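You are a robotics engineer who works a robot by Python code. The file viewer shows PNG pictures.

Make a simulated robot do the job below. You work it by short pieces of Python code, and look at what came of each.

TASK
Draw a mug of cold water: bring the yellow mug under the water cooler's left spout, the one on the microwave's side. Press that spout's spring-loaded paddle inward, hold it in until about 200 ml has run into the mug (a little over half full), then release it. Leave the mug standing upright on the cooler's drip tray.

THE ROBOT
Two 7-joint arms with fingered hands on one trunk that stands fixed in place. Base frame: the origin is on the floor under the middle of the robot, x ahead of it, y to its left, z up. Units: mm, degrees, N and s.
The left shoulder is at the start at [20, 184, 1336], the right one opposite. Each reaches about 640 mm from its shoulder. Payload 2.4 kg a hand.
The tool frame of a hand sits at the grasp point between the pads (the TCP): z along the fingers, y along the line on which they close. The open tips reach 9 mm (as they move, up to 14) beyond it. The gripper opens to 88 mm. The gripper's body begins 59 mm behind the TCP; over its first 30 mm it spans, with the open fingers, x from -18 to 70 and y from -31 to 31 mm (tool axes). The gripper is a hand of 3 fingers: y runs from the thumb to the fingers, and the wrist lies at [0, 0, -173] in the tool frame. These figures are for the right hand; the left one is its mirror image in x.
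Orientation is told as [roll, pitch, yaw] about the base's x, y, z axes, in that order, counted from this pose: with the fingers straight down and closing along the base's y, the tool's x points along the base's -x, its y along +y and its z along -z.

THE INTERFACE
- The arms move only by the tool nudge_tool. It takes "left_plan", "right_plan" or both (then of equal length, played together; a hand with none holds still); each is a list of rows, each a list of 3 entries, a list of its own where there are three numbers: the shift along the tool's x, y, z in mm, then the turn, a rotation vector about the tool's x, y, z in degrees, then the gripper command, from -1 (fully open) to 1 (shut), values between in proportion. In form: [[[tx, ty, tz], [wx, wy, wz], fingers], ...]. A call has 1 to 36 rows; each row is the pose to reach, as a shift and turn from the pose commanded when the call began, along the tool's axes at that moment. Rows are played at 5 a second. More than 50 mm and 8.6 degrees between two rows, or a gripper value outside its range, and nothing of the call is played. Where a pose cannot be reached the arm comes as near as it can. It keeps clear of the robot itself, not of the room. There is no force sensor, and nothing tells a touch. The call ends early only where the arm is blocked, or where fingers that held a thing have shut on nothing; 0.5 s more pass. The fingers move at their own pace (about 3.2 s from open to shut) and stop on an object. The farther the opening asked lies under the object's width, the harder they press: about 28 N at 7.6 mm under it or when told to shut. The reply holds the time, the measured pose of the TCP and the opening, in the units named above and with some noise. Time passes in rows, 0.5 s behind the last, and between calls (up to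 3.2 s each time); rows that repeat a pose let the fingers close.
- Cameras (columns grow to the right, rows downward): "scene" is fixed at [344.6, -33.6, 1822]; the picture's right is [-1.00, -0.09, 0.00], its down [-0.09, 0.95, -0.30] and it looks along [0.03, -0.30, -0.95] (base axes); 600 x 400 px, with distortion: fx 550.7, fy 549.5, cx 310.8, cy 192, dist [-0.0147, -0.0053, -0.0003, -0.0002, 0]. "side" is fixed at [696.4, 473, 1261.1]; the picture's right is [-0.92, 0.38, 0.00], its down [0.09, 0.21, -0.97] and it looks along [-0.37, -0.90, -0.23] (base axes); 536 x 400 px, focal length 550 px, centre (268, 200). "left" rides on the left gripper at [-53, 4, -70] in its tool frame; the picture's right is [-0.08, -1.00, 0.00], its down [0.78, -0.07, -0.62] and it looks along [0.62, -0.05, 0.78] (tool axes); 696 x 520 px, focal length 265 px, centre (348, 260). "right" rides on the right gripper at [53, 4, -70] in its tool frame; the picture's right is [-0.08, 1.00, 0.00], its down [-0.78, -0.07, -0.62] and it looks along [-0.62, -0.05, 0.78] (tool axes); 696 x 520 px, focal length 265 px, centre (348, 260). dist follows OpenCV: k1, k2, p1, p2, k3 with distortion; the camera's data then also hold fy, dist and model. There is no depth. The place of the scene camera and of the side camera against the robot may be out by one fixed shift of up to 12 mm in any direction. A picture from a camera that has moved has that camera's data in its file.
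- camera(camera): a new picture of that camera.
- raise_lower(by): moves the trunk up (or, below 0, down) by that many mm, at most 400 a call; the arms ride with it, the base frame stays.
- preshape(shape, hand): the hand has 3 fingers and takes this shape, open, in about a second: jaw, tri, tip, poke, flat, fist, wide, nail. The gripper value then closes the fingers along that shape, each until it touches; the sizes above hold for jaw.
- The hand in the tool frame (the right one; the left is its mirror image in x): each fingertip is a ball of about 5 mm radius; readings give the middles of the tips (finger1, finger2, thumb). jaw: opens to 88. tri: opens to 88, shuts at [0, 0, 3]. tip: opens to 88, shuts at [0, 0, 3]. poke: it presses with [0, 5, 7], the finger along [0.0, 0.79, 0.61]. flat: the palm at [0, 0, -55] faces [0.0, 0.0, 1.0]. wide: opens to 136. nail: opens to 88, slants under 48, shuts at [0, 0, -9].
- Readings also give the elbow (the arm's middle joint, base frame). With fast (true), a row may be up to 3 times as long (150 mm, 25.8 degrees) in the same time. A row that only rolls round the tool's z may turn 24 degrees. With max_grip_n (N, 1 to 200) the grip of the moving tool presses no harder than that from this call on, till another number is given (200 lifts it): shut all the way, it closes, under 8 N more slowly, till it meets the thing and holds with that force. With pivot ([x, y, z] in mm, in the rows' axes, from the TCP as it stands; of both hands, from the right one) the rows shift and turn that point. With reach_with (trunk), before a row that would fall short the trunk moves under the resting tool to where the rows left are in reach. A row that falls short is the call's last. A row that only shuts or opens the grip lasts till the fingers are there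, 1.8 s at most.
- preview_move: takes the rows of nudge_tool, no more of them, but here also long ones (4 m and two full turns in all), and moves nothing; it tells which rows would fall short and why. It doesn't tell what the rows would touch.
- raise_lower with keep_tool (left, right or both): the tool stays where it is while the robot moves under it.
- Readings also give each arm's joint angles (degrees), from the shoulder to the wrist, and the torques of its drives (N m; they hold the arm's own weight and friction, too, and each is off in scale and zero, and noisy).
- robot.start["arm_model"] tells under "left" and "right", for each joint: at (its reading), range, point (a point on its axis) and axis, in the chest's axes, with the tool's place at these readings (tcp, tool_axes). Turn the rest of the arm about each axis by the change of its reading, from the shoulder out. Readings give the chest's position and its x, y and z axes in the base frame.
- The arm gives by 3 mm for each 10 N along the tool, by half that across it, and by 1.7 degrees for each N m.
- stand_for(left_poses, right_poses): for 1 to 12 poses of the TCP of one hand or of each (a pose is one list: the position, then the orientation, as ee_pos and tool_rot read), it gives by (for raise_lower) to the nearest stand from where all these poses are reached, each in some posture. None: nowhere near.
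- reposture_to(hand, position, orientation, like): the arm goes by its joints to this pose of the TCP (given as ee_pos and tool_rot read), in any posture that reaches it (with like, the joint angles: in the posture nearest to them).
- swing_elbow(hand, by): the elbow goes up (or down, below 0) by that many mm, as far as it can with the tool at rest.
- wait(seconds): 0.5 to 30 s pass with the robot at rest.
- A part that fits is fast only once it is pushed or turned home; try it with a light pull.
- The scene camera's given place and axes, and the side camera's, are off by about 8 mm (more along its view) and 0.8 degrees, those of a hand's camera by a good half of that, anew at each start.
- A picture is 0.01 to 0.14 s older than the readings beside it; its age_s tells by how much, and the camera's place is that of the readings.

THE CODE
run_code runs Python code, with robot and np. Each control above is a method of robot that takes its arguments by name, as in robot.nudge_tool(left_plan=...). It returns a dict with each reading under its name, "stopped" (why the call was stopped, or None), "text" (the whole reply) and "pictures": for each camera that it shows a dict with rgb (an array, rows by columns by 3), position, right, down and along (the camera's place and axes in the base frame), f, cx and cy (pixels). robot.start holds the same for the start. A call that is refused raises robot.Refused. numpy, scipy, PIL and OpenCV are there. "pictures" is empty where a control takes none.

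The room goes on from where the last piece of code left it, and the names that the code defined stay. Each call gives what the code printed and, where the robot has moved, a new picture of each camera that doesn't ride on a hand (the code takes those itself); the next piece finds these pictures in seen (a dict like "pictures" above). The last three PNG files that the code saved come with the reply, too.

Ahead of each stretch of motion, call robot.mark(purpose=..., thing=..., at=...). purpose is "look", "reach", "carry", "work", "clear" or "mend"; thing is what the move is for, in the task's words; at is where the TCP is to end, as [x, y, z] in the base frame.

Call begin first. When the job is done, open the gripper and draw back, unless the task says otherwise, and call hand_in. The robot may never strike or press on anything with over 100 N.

Request:
begin()

```text
The code runs in /workdir/runs/start0.
time_s: 0.0
left_ee_pos: [324.8, -1.5, 1257.5]
left_tool_rot: [0.1, 0.1, 0.0]
left_opening: 87.6
left_shape: jaw
left_fingertips: [[-8.4, 49.4, 3.1], [7.9, 49.1, 3.2], [0.3, -49.9, 2.8]]
left_joint angles: [122.1, 8.8, 70.5, 86.9, 122.9, 79.7, -20.4]
left_joint torques: [6.77, 0.26, 2.0, -0.94, 0.04, 0.09, -0.1]
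left_elbow: [227.3, 197.3, 1454.7]
right_ee_pos: [197.6, -258.2, 1195.1]
right_tool_rot: [0.0, 0.0, -0.1]
right_opening: 87.8
right_shape: jaw
right_fingertips: [[7.1, 49.0, 3.8], [-6.9, 48.4, 3.7], [-1.2, -50.1, 2.5]]
right_joint angles: [169.5, 12.1, -19.2, 143.3, -19.4, -23.9, -93.5]
right_joint torques: [3.14, -1.58, 0.26, -1.28, 0.02, -0.02, 0.02]
right_elbow: [87.5, -244.4, 1559.8]
trunk travel left (down, up): [-549.0, 281.0]
chest position: [0.4, -0.9, 1336.3]
chest axes: [[1.0, 0.0, -0.0002], [0.0, 1.0, 0.0001], [0.0002, -0.0001, 1.0]]
at 0 s; pictures: scene, side
```

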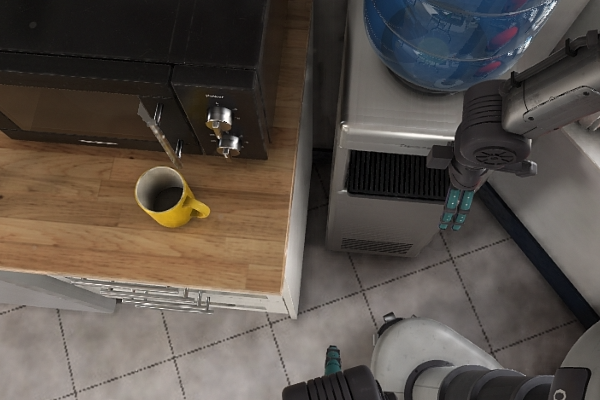

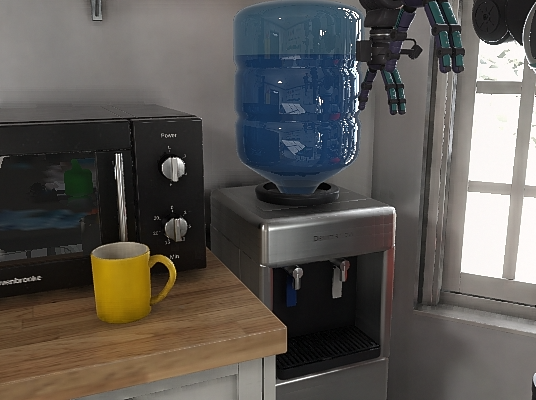

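```python
import numpy as np, cv2, json
from PIL import Image
s=robot.start
print({k:(v if k not in('pictures',) else list(v)) for k,v in s.items()})
for k,p in s['pictures'].items():
    print(k,{a:b for a,b in p.items() if a!='rgb'})
def up(p,name,box=None,sc=3):
    im=Image.fromarray(p['rgb'] if isinstance(p,dict) else p)
    if box: im=im.crop(box)
    im=im.resize((im.width*sc,im.height*sc),Image.BICUBIC); im.save(name)
up(s['pictures']['scene'],'a.png',sc=3)
up(s['pictures']['side'],'b.png',sc=3)
```

```text
{'stopped': None, 'text': 'time_s: 0.0\nleft_ee_pos: [324.8, -1.5, 1257.5]\nleft_tool_rot: [0.1, 0.1, 0.0]\nleft_opening: 87.6\nleft_shape: jaw\nleft_fingertips: [[-8.4, 49.4, 3.1], [7.9, 49.1, 3.2], [0.3, -49.9, 2.8]]\nleft_joint angles: [122.1, 8.8, 70.5, 86.9, 122.9, 79.7, -20.4]\nleft_joint torques: [6.77, 0.26, 2.0, -0.94, 0.04, 0.09, -0.1]\nleft_elbow: [227.3, 197.3, 1454.7]\nright_ee_pos: [197.6, -258.2, 1195.1]\nright_tool_rot: [0.0, 0.0, -0.1]\nright_opening: 87.8\nright_shape: jaw\nright_fingertips: [[7.1, 49.0, 3.8], [-6.9, 48.4, 3.7], [-1.2, -50.1, 2.5]]\nright_joint angles: [169.5, 12.1, -19.2, 143.3, -19.4, -23.9, -93.5]\nright_joint torques: [3.14, -1.58, 0.26, -1.28, 0.02, -0.02, 0.02]\nright_elbow: [87.5, -244.4, 1559.8]\ntrunk travel left (down, up): [-549.0, 281.0]\nchest position: [0.4, -0.9, 1336.3]\nchest axes: [[1.0, 0.0, -0.0002], [0.0, 1.0, 0.0001], [0.0002, -0.0001, 1.0]]', 'time_s': 0.0, 'left_ee_pos': [324.8, -1.5, 1257.5], 'left_tool_rot': [0.1, 0.1, 0.0], 'left_opening': 87.6, 'left_shape': 'jaw', 'left_fingertips': [[-8.4, 49.4, 3.1], [7.9, 49.1, 3.2], [0.3, -49.9, 2.8]], 'left_joint angles': [122.1, 8.8, 70.5, 86.9, 122.9, 79.7, -20.4], 'left_joint torques': [6.77, 0.26, 2.0, -0.94, 0.04, 0.09, -0.1], 'left_elbow': [227.3, 197.3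, 1454.7], 'right_ee_pos': [197.6, -258.2, 1195.1], 'right_tool_rot': [0.0, 0.0, -0.1], 'right_opening': 87.8, 'right_shape': 'jaw', 'right_fingertips': [[7.1, 49.0, 3.8], [-6.9, 48.4, 3.7], [-1.2, -50.1, 2.5]], 'right_joint angles': [169.5, 12.1, -19.2, 143.3, -19.4, -23.9, -93.5], 'right_joint torques': [3.14, -1.58, 0.26, -1.28, 0.02, -0.02, 0.02], 'right_elbow': [87.5, -244.4, 1559.8], 'trunk travel left (down, up)': [-549.0, 281.0], 'chest position': [0.4, -0.9, 1336.3], 'chest axes': [[1.0, 0.0, -0.0002], [0.0, 1.0, 0.0001], [0.0002, -0.0001, 1.0]], 'pictures': ['scene', 'right', 'left', 'side'], 'arm_model': {'left': {'at': [122.08, 8.79, 70.49, 86.94, 122.94, 79.74, -20.44], 'range': [[-66.0, 170.0], [-23.0, 147.0], [-147.0, 147.0], [2.0, 144.0], [-164.0, 164.0], [-115.0, 115.0], [-172.0, 172.0]], 'point': [[19.7, 123.3, 0.2], [19.7, 184.4, 0.2], [79.8, 195.4, 37.9], [227.8, 196.6, 120.4], [273.6, 136.7, 121.9], [325.2, -1.7, 95.1], [325.2, -1.7, 40.1]], 'axis': [[0.0, -1.0, 0.0001], [-0.5313, 0.0001, 0.8472], [-0.8372, -0.1529, -0.525], [0.4576, 0.3299, -0.8257], [-0.3438, 0.922, 0.1779], [0.937, 0.3493, 0.0002], [-0.0003, 0.0001, 1.0]], 'slides': [False, False, False, False, False, False, False], 'tcp': [325.3, -1.7, -77.9], 'tool_axes': [[-1.0, 0.0, -0.0003], [0.0, 1.0, -0.0001], [0.0003, -0.0001, -1.0]]}, 'right': {'at': [169.54, 12.09, -19.25, 143.31, -19.38, -23.94, -93.47], 'range': [[-66.0, 170.0], [-23.0, 147.0], [-147.0, 147.0], [2.0, 144.0], [-164.0, 164.0], [-115.0, 115.0], [-172.0, 172.0]], 'point': [[19.7, -123.1, 0.2], [19.7, -184.2, 0.2], [32.4, -199.3, 69.3], [86.1, -242.8, 224.0], [136.7, -254.6, 169.5], [197.6, -258.3, 32.2], [197.6, -258.3, -22.8]], 'axis': [[0.0, -1.0, 0.0001], [0.9834, 0.0, -0.1813], [0.1773, -0.2094, 0.9616], [0.36, 0.9232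, 0.1347], [0.4051, -0.0247, -0.9139], [-0.0607, -0.9982, 0.0001], [0.0002, -0.0001, -1.0]], 'slides': [False, False, False, False, False, False, False], 'tcp': [197.6, -258.3, -140.8], 'tool_axes': [[-1.0, 0.0002, -0.0002], [0.0002, 1.0, -0.0001], [0.0002, -0.0001, -1.0]]}}}
scene {'position': array([ 344.6,  -33.6, 1822. ]), 'right': array([-0.996 , -0.0891,  0.    ]), 'down': array([-0.085 ,  0.9508, -0.298 ]), 'along': array([ 0.0265, -0.2968, -0.9546]), 'f': 550.7, 'cx': 310.8, 'cy': 192.0, 'fy': 549.5, 'dist': array([-0.0147, -0.0053, -0.0003, -0.0002,  0.    ]), 'model': 'radial', 'age_s': 0.039}
right {'position': array([ 144.9, -254.3, 1264.7]), 'right': array([ 0.0861,  0.9963, -0.0015]), 'down': array([ 0.7816, -0.0666,  0.6202]), 'along': array([ 0.6177, -0.0546, -0.7844]), 'f': 264.8, 'cx': 348.0, 'cy': 260.0, 'age_s': 0.036}
left {'position': array([ 381.3,    1.4, 1328.3]), 'right': array([ 8.580e-02, -9.963e-01, -6.000e-04]), 'down': array([-0.7809, -0.0677,  0.6211]), 'along': array([-0.6188, -0.0528, -0.7838]), 'f': 264.8, 'cx': 348.0, 'cy': 260.0, 'age_s': 0.029}
side {'position': array([ 696.4,  473. , 1261.1]), 'right': array([-0.924 ,  0.3825,  0.    ]), 'down': array([ 0.0882,  0.213 , -0.9731]), 'along': array([-0.3722, -0.8991, -0.2305]), 'f': 549.5, 'cx': 268.0, 'cy': 200.0, 'age_s': 0.047}
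at 0 s; pictures: a.png, b.png
```

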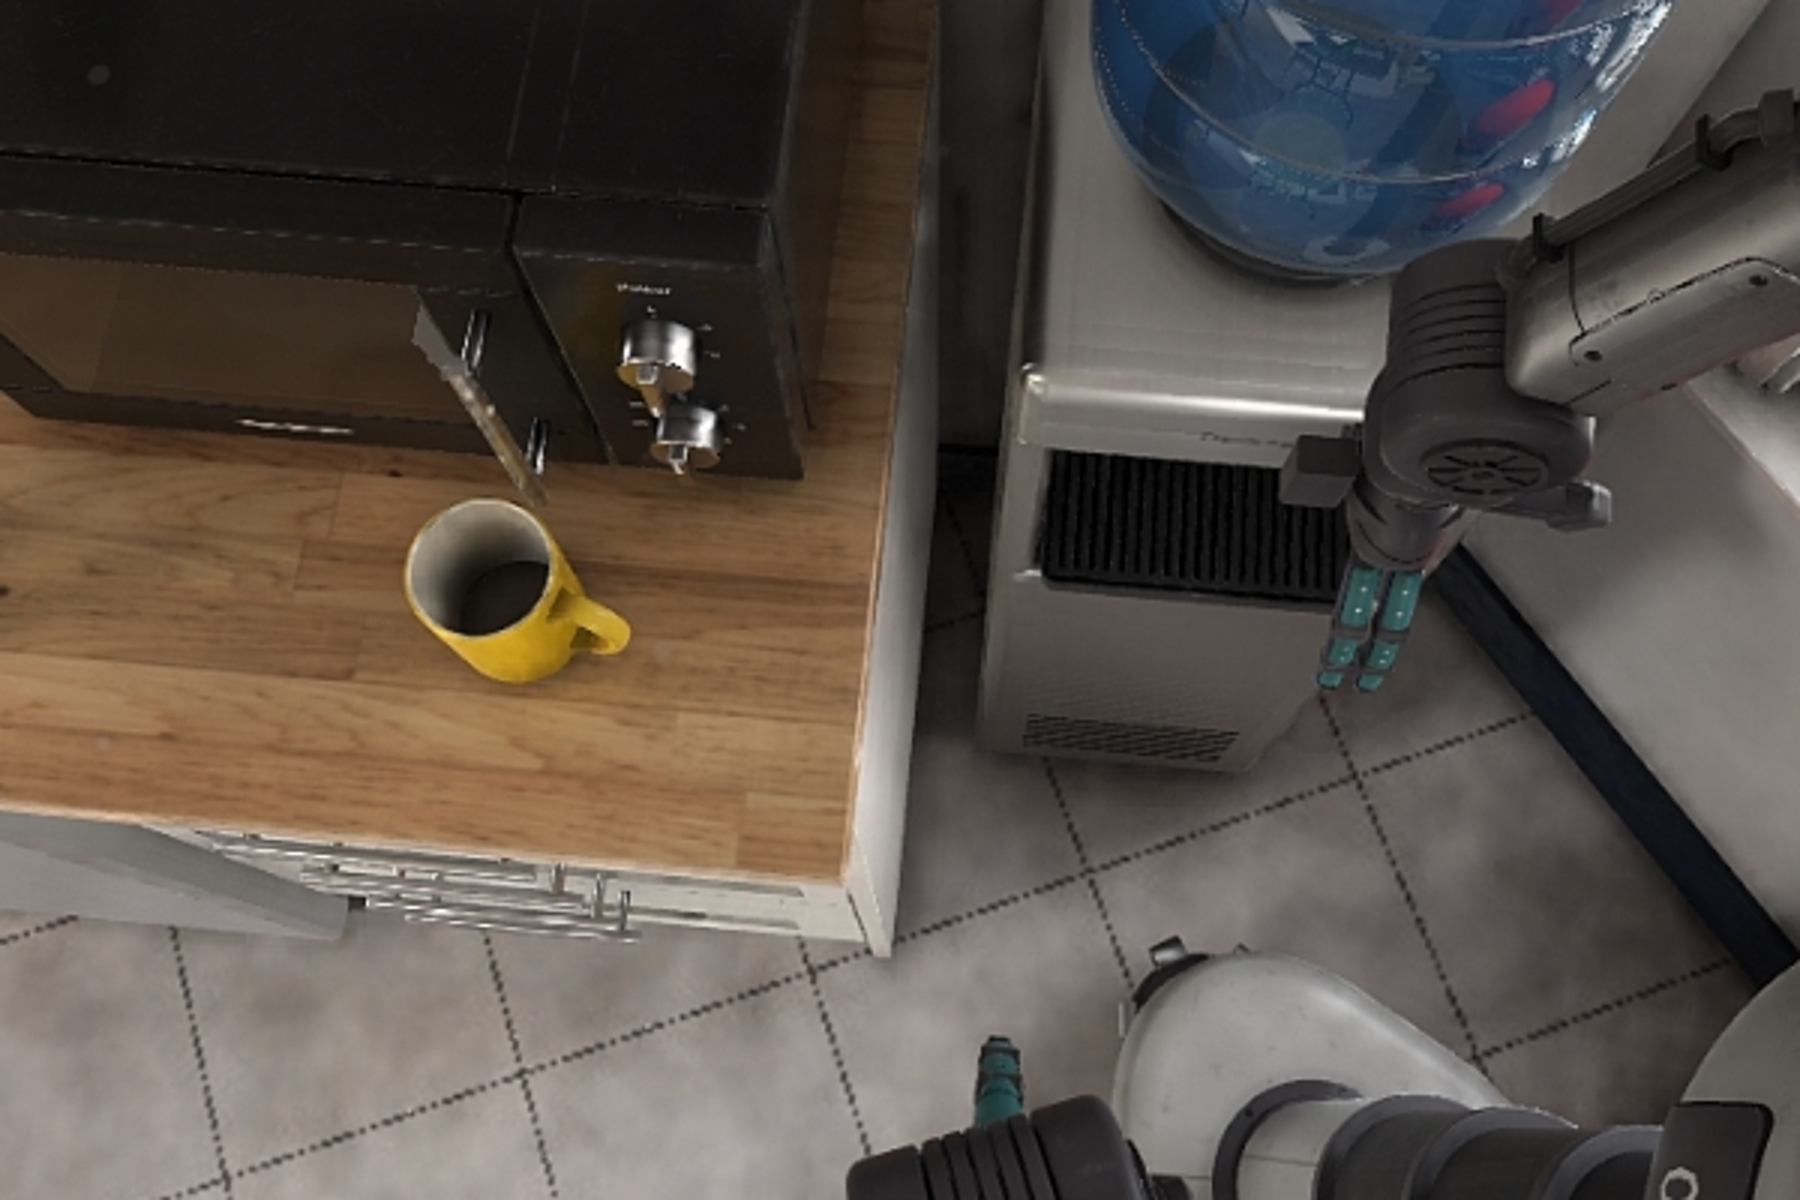

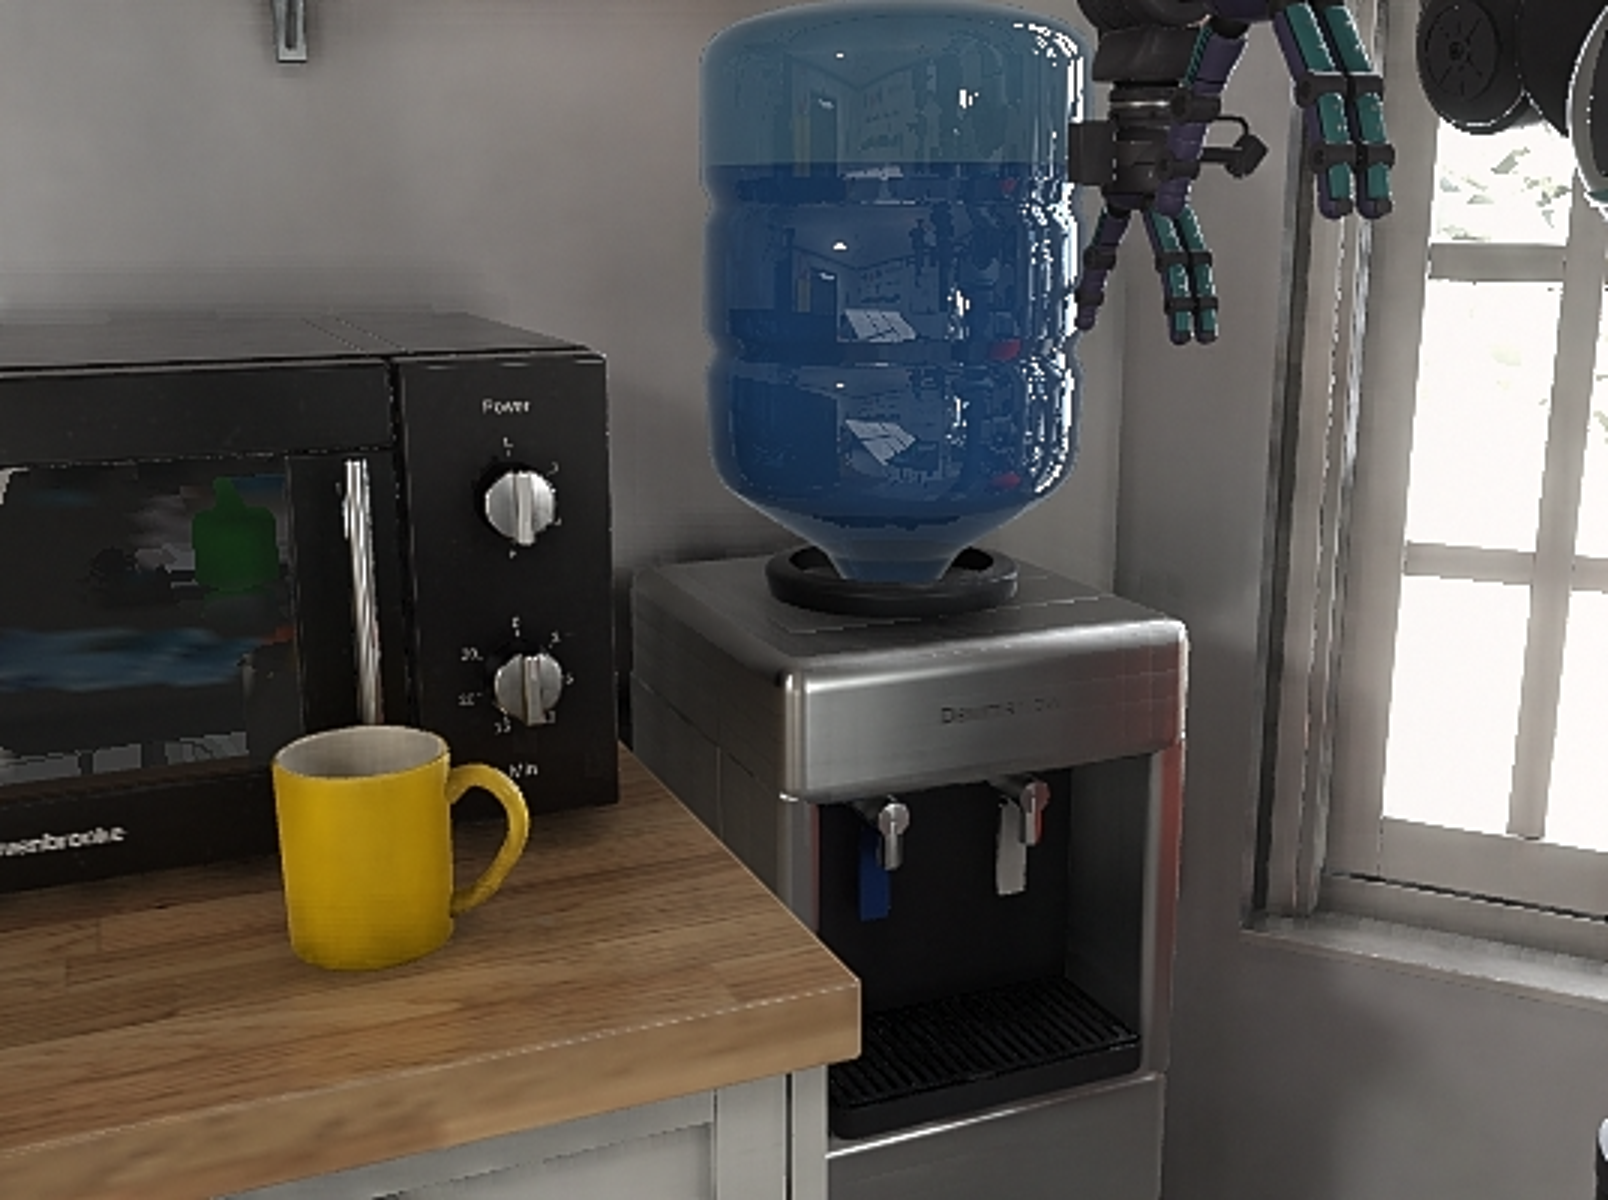

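```python
L0=robot.camera(camera='left')['pictures']['left']
R0=robot.camera(camera='right')['pictures']['right']
up(L0,'a.png',sc=2); up(R0,'b.png',sc=2)
S0=s['pictures']['scene']; D0=s['pictures']['side']
up(D0,'c.png',box=(255,240,405,400),sc=8)
for p in (L0,R0): print({a:b for a,b in p.items() if a!='rgb'})
```

```text
{'position': array([ 381.3,    1.4, 1328.3]), 'right': array([ 8.580e-02, -9.963e-01, -6.000e-04]), 'down': array([-0.7809, -0.0677,  0.6211]), 'along': array([-0.6188, -0.0528, -0.7838]), 'f': 264.8, 'cx': 348.0, 'cy': 260.0, 'age_s': 0.029}
{'position': array([ 144.9, -254.3, 1264.7]), 'right': array([ 0.0861,  0.9963, -0.0015]), 'down': array([ 0.7816, -0.0666,  0.6202]), 'along': array([ 0.6177, -0.0546, -0.7844]), 'f': 264.8, 'cx': 348.0, 'cy': 260.0, 'age_s': 0.036}
at 0 s; pictures: a.png, b.png, c.png
```

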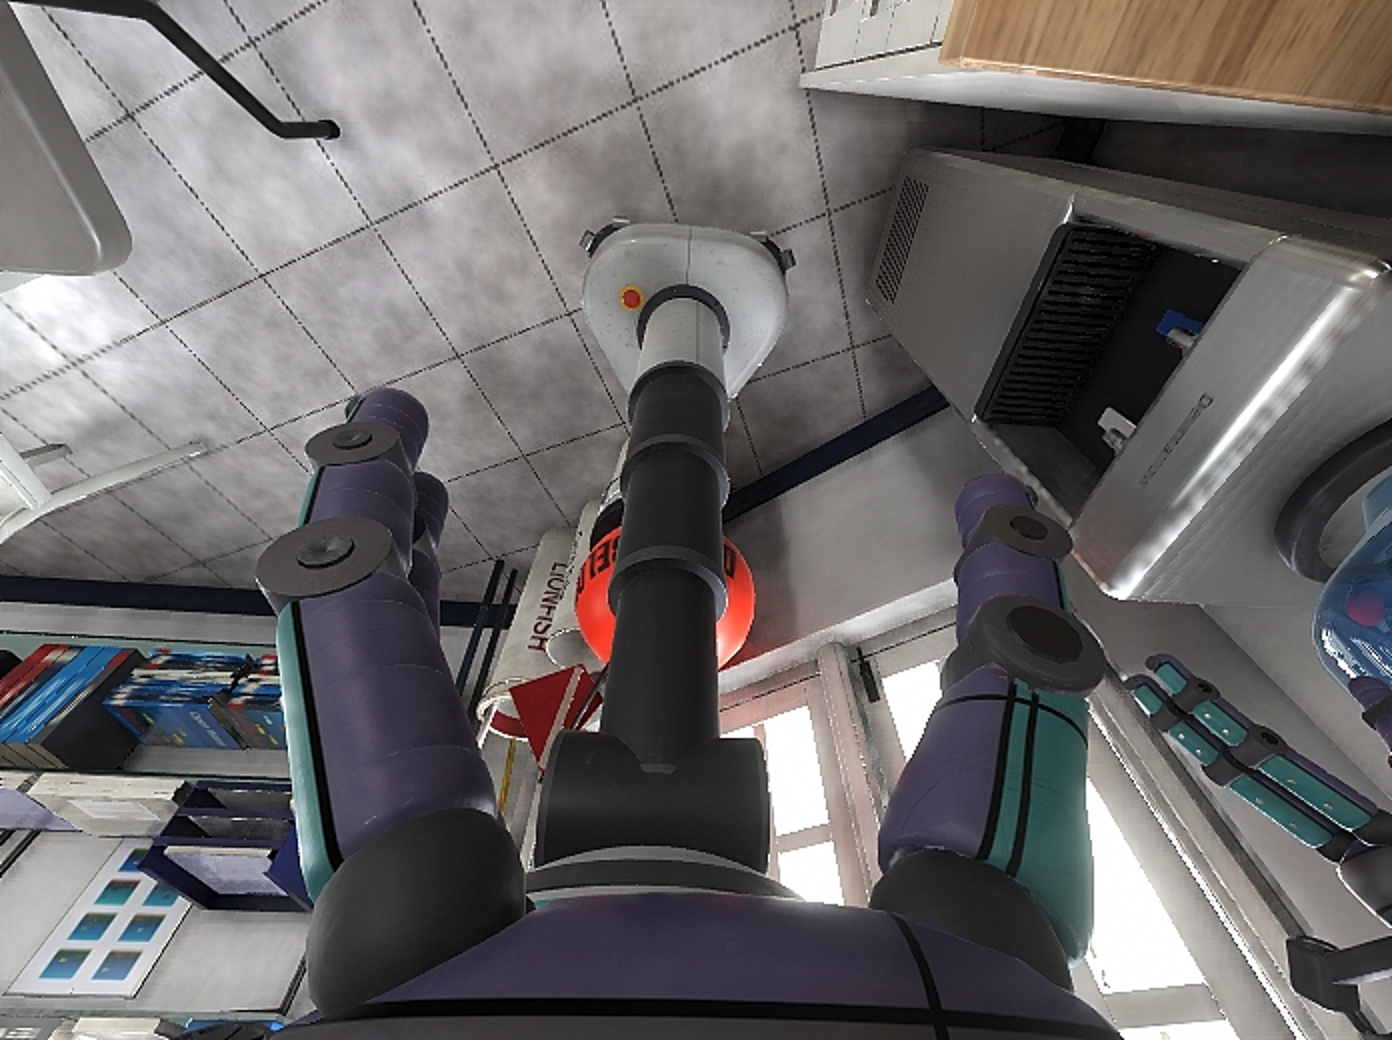

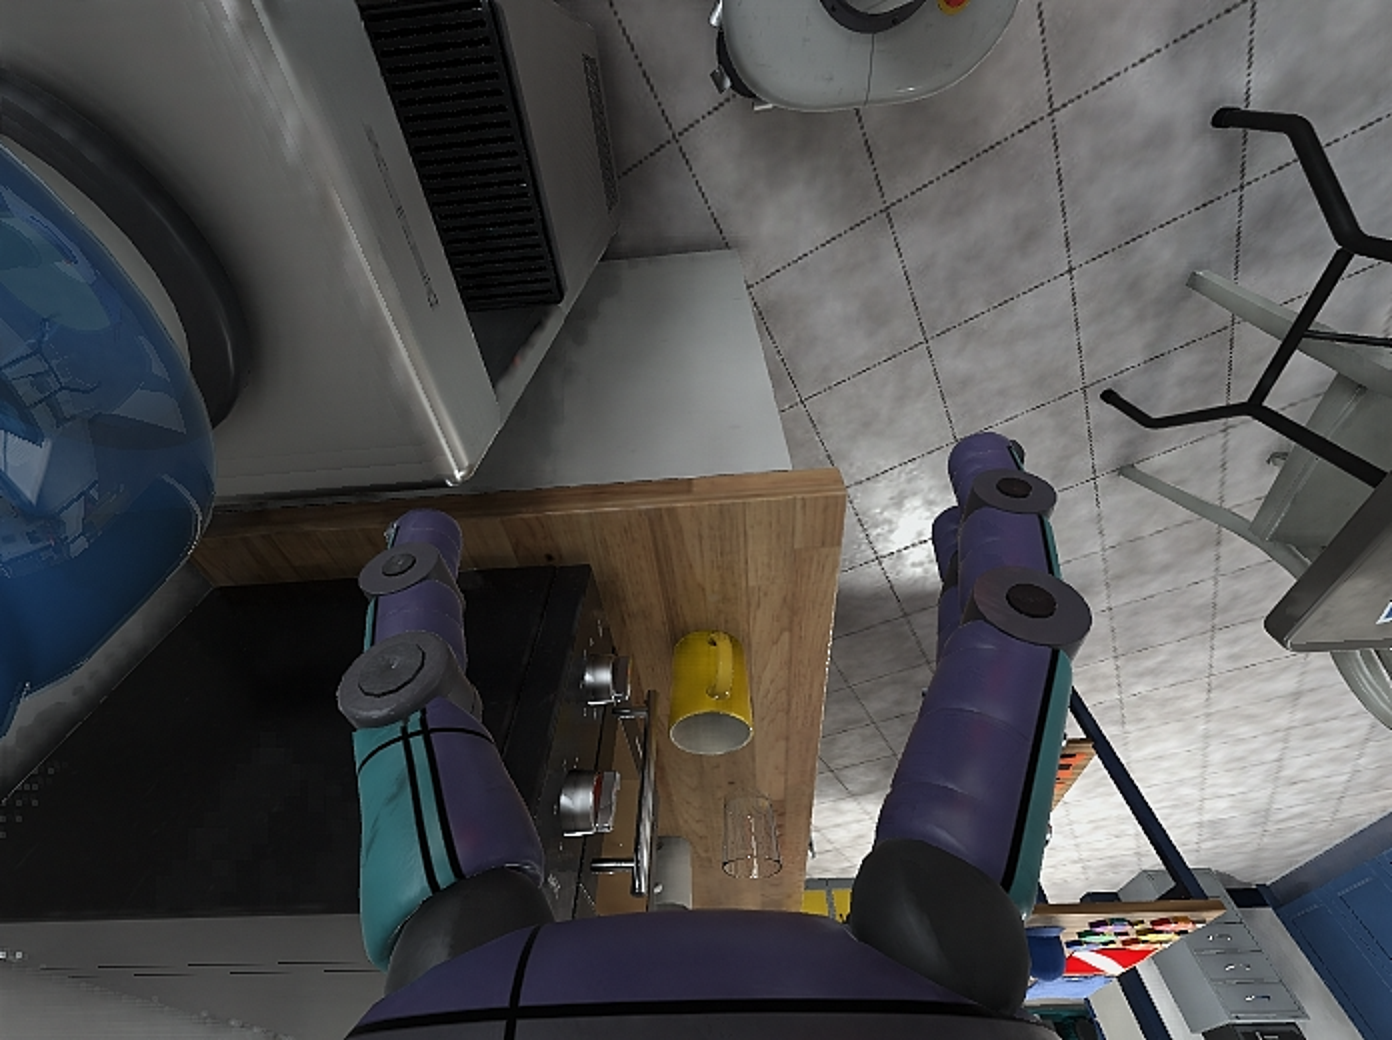

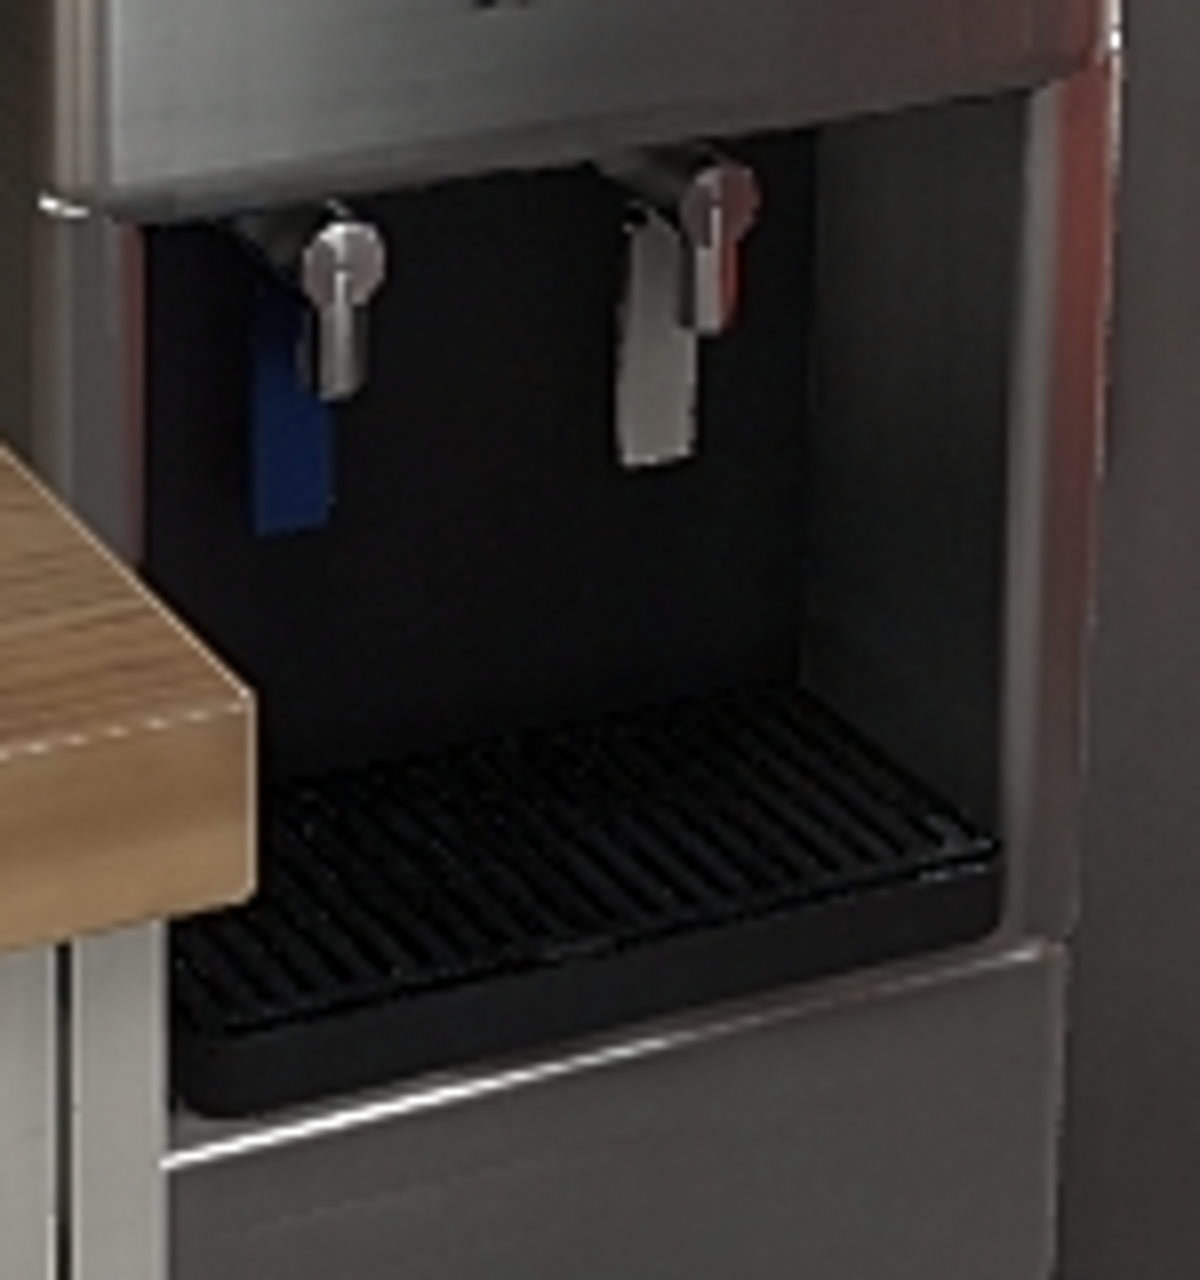

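```python
def ray(p,u,v):
    fy=p.get('fy',p['f'])
    x=(u-p['cx'])/p['f']; y=(v-p['cy'])/fy
    if 'dist' in p:
        K=np.array([[p['f'],0,p['cx']],[0,fy,p['cy']],[0,0,1]])
        x,y=cv2.undistortPoints(np.array([[[u,v]]],float),K,np.array(p['dist']))[0,0]
    d=np.array(p['along'])+x*np.array(p['right'])+y*np.array(p['down'])
    return np.array(p['position'],float),d/np.linalg.norm(d)
def proj(p,X):
    X=np.atleast_2d(X)-np.array(p['position'])
    z=X@np.array(p['along']); x=X@np.array(p['right'])/z; y=X@np.array(p['down'])/z
    if 'dist' in p:
        k1,k2,p1,p2,k3=p['dist']; r2=x*x+y*y; c=1+k1*r2+k2*r2*r2
        x,y=x*c+2*p1*x*y+p2*(r2+2*x*x), y*c+p1*(r2+2*y*y)+2*p2*x*y
    return np.stack([p['cx']+p['f']*x,p['cy']+p.get('fy',p['f'])*y],-1)
def tri(*obs):
    A=np.zeros((3,3));b=np.zeros(3);rs=[]
    for p,u,v in obs:
        o,d=ray(p,u,v);M=np.eye(3)-np.outer(d,d);A+=M;b+=M@o;rs.append((o,M))
    X=np.linalg.solve(A,b)
    return X.round(1),[round(float(np.linalg.norm(M@(X-o))),1) for o,M in rs]
def onz(p,u,v,z):
    o,d=ray(p,u,v);return o+d*(z-o[2])/d[2]
from PIL import ImageDraw
def zoom(p,name,box,sc=8,gamma=1.0,step=10,pts=None):
    a=p['rgb'] if isinstance(p,dict) else p
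    a=(255*(a/255.)**gamma).astype(np.uint8)
    im=Image.fromarray(a).crop(box); im=im.resize((im.width*sc,im.height*sc),Image.BICUBIC)
    d=ImageDraw.Draw(im)
    for u in range(-(-box[0]//step)*step,box[2],step):
        x=(u-box[0]+.5)*sc; d.line([x,0,x,8],fill=(255,255,0)); d.text((x+2,8),str(u),fill=(255,255,0))
    for v in range(-(-box[1]//step)*step,box[3],step):
        y=(v-box[1]+.5)*sc; d.line([0,y,8,y],fill=(255,255,0)); d.text((10,y-4),str(v),fill=(255,255,0))
    if pts is not None:
        for u,v in pts:
            x=(u-box[0]+.5)*sc;y=(v-box[1]+.5)*sc; d.ellipse([x-1.5,y-1.5,x+1.5,y+1.5],fill=(255,0,0))
    im.save(name)
zoom(L0,'a.png',(470,80,696,310),sc=6,gamma=0.6)
zoom(R0,'b.png',(310,295,410,395),sc=10,gamma=0.8)
zoom(S0,'c.png',(120,150,230,240),sc=10)
print('counter corner top',tri((S0,845/3,882/3),(D0,859/3,981/3),(R0,846/2,490/2),(L0,945/2,62/2)))
```

```text
counter corner top (array([ 406.9, -146.9,  914.4]), [10.8, 9.2, 9.1, 5.8])
at 0 s; pictures: a.png, b.png, c.png
```

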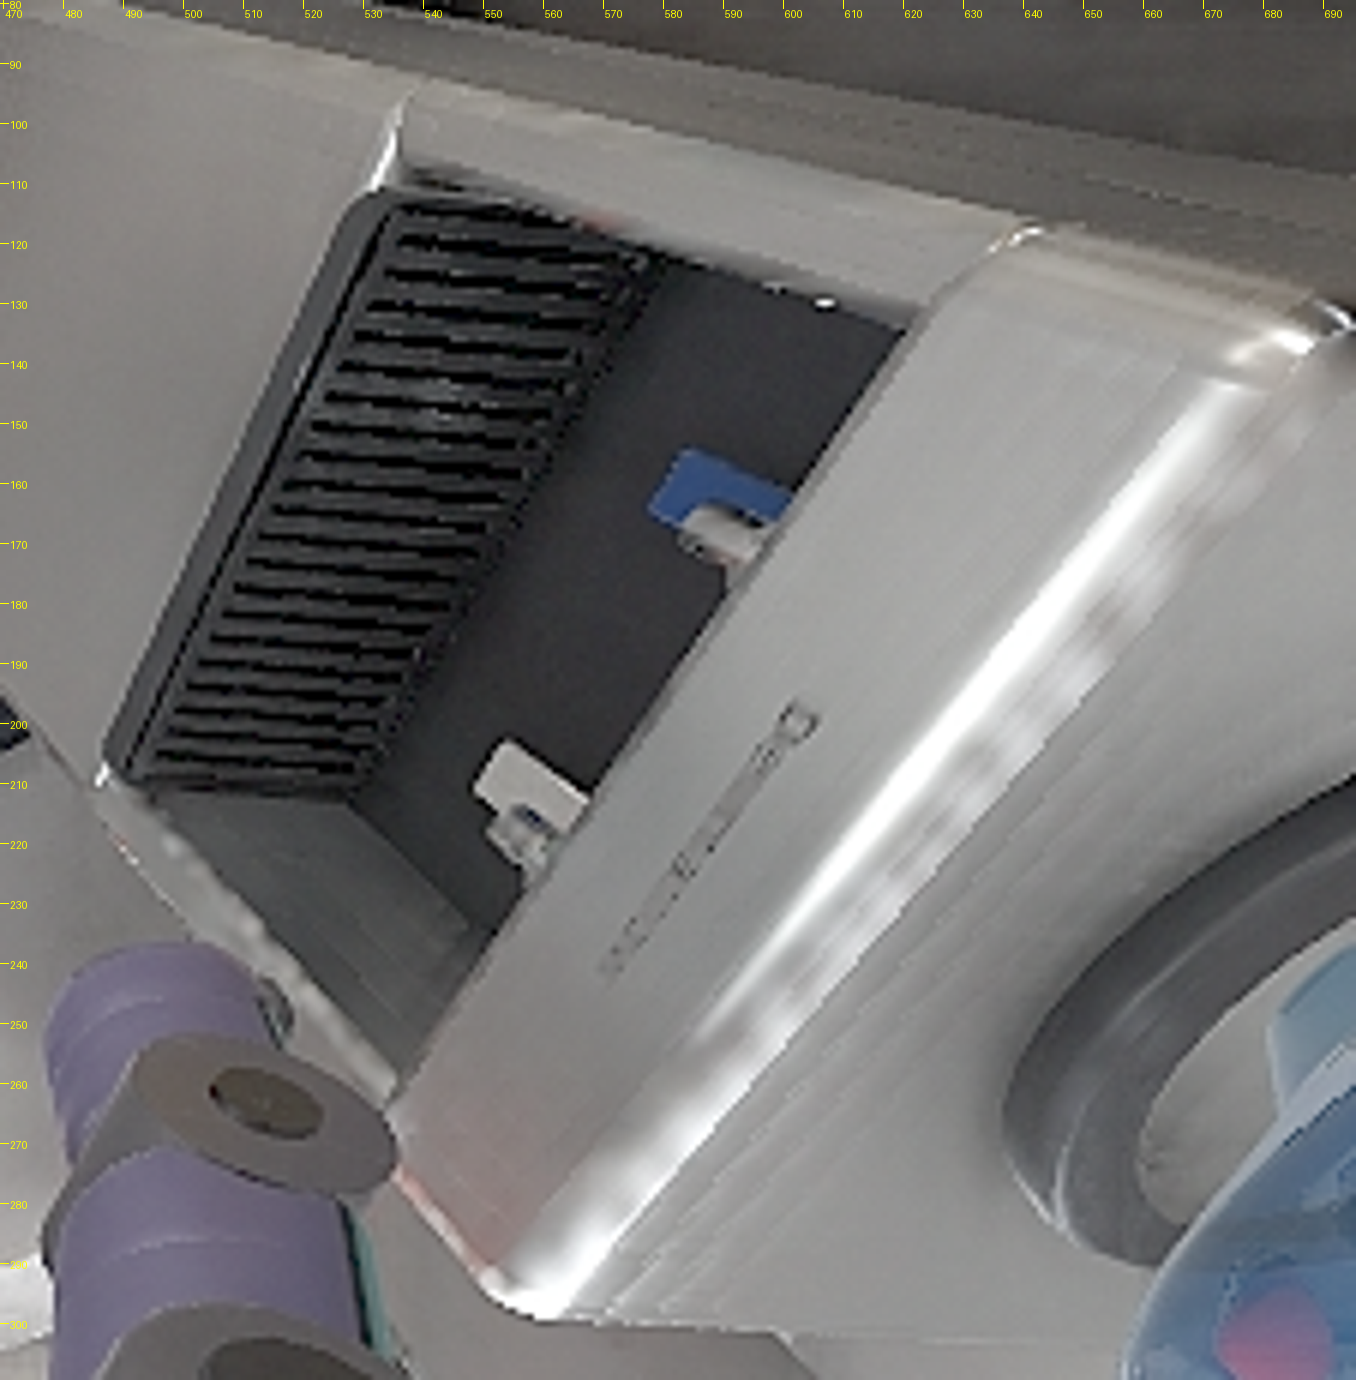

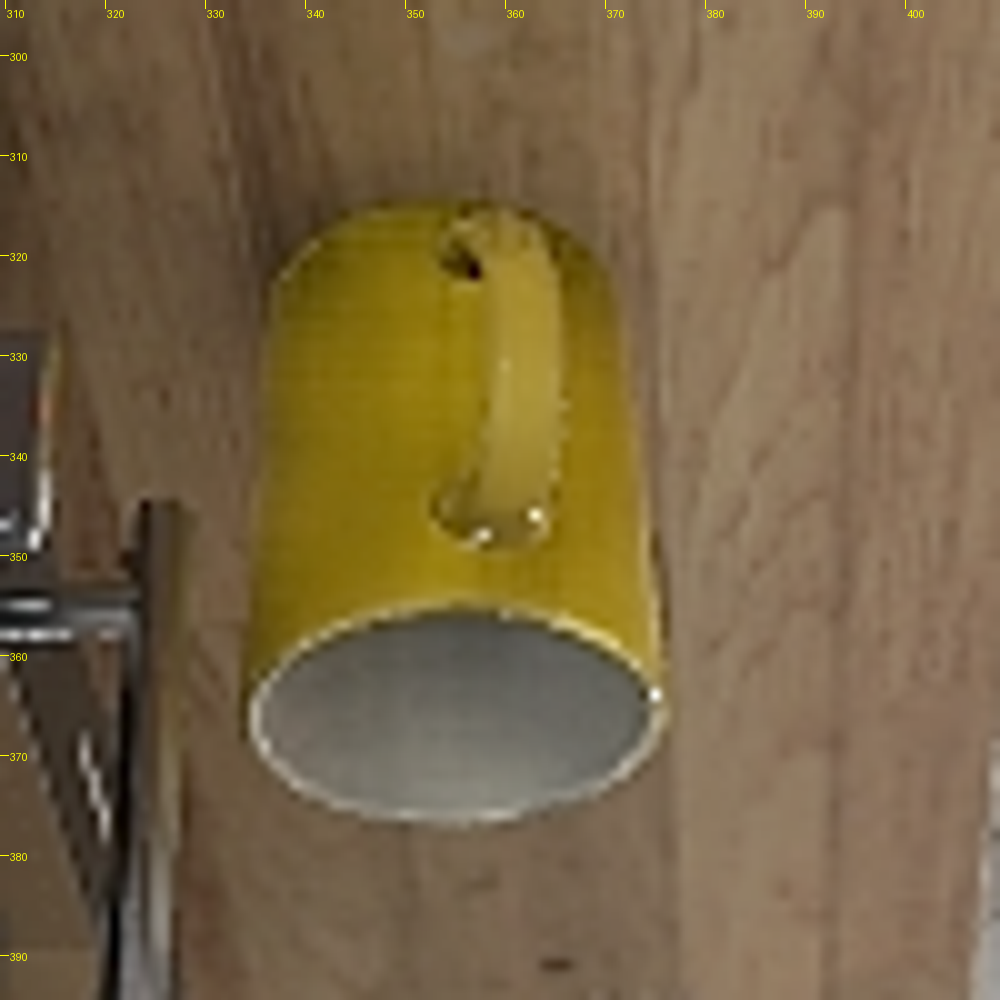

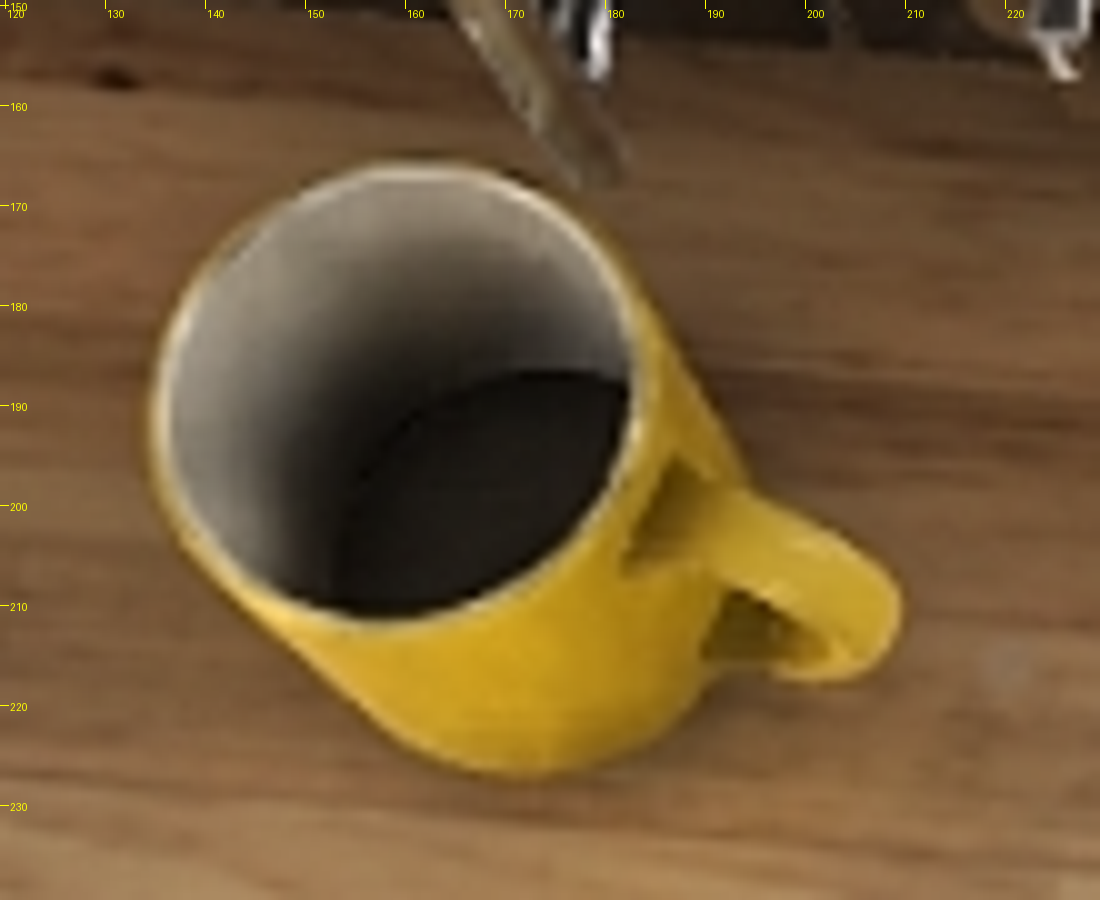

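```python
zoom(D0,'a.png',(70,110,300,370),sc=5,gamma=0.8)
zoom(D0,'b.png',(335,0,485,130),sc=8,gamma=0.7)
zoom(S0,'c.png',(250,100,490,380),sc=5,gamma=0.7)
```

```text
at 0 s; pictures: a.png, b.png, c.png
```

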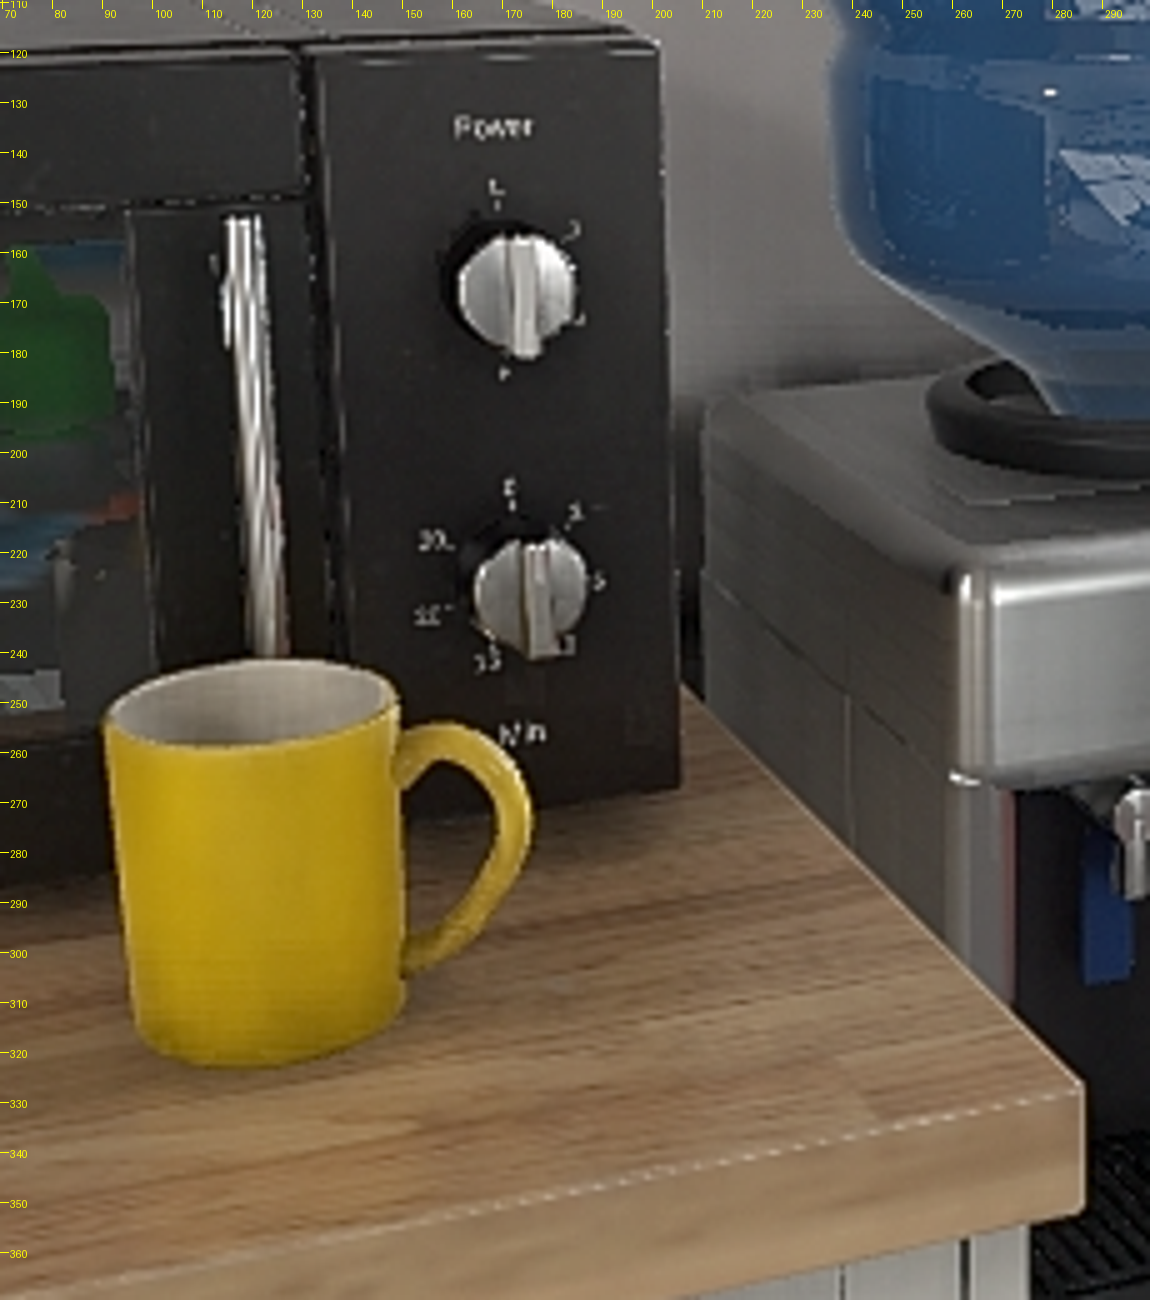

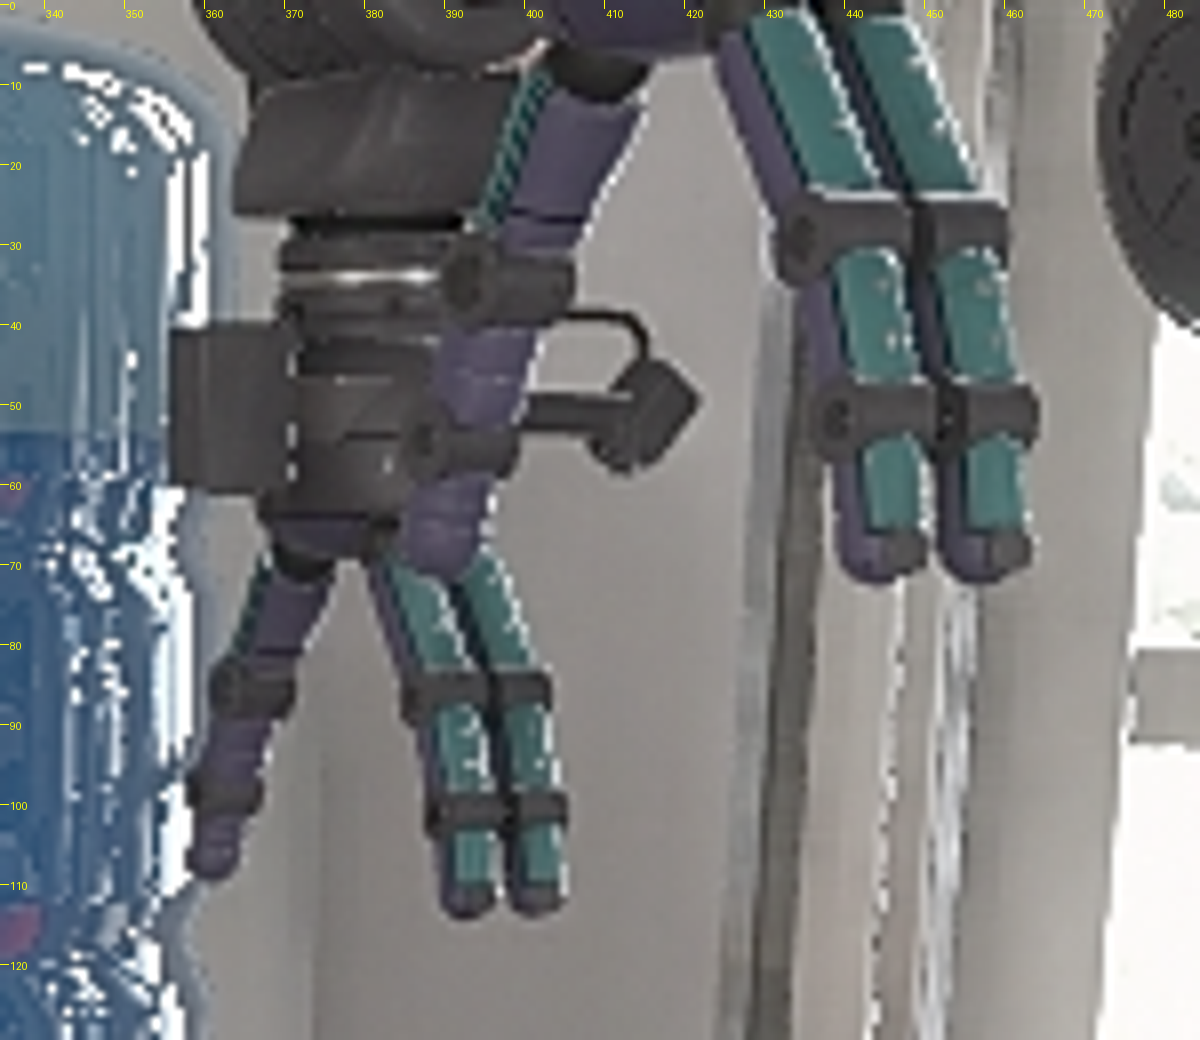

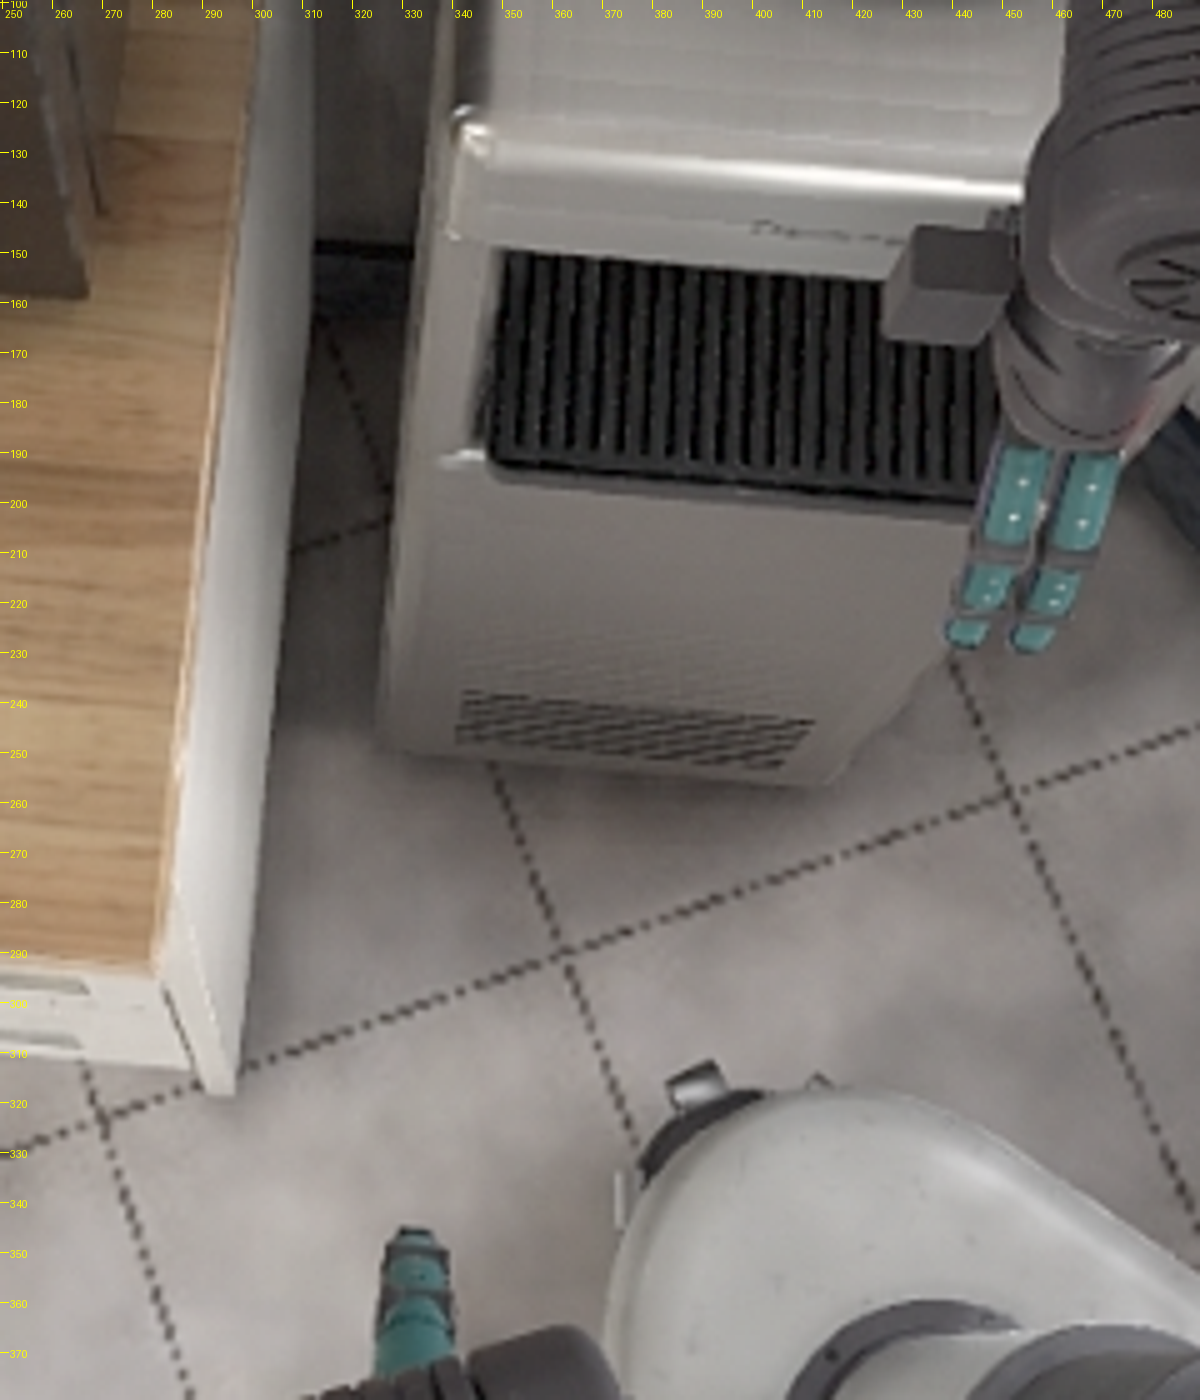

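```python
zoom(R0,'a.png',(170,100,440,440),sc=4,gamma=0.7)
zoom(L0,'b.png',(380,0,696,200),sc=4,gamma=0.8)
zoom(D0,'c.png',(250,190,410,400),sc=7,gamma=0.55)
```

```text
at 0 s; pictures: a.png, b.png, c.png
```

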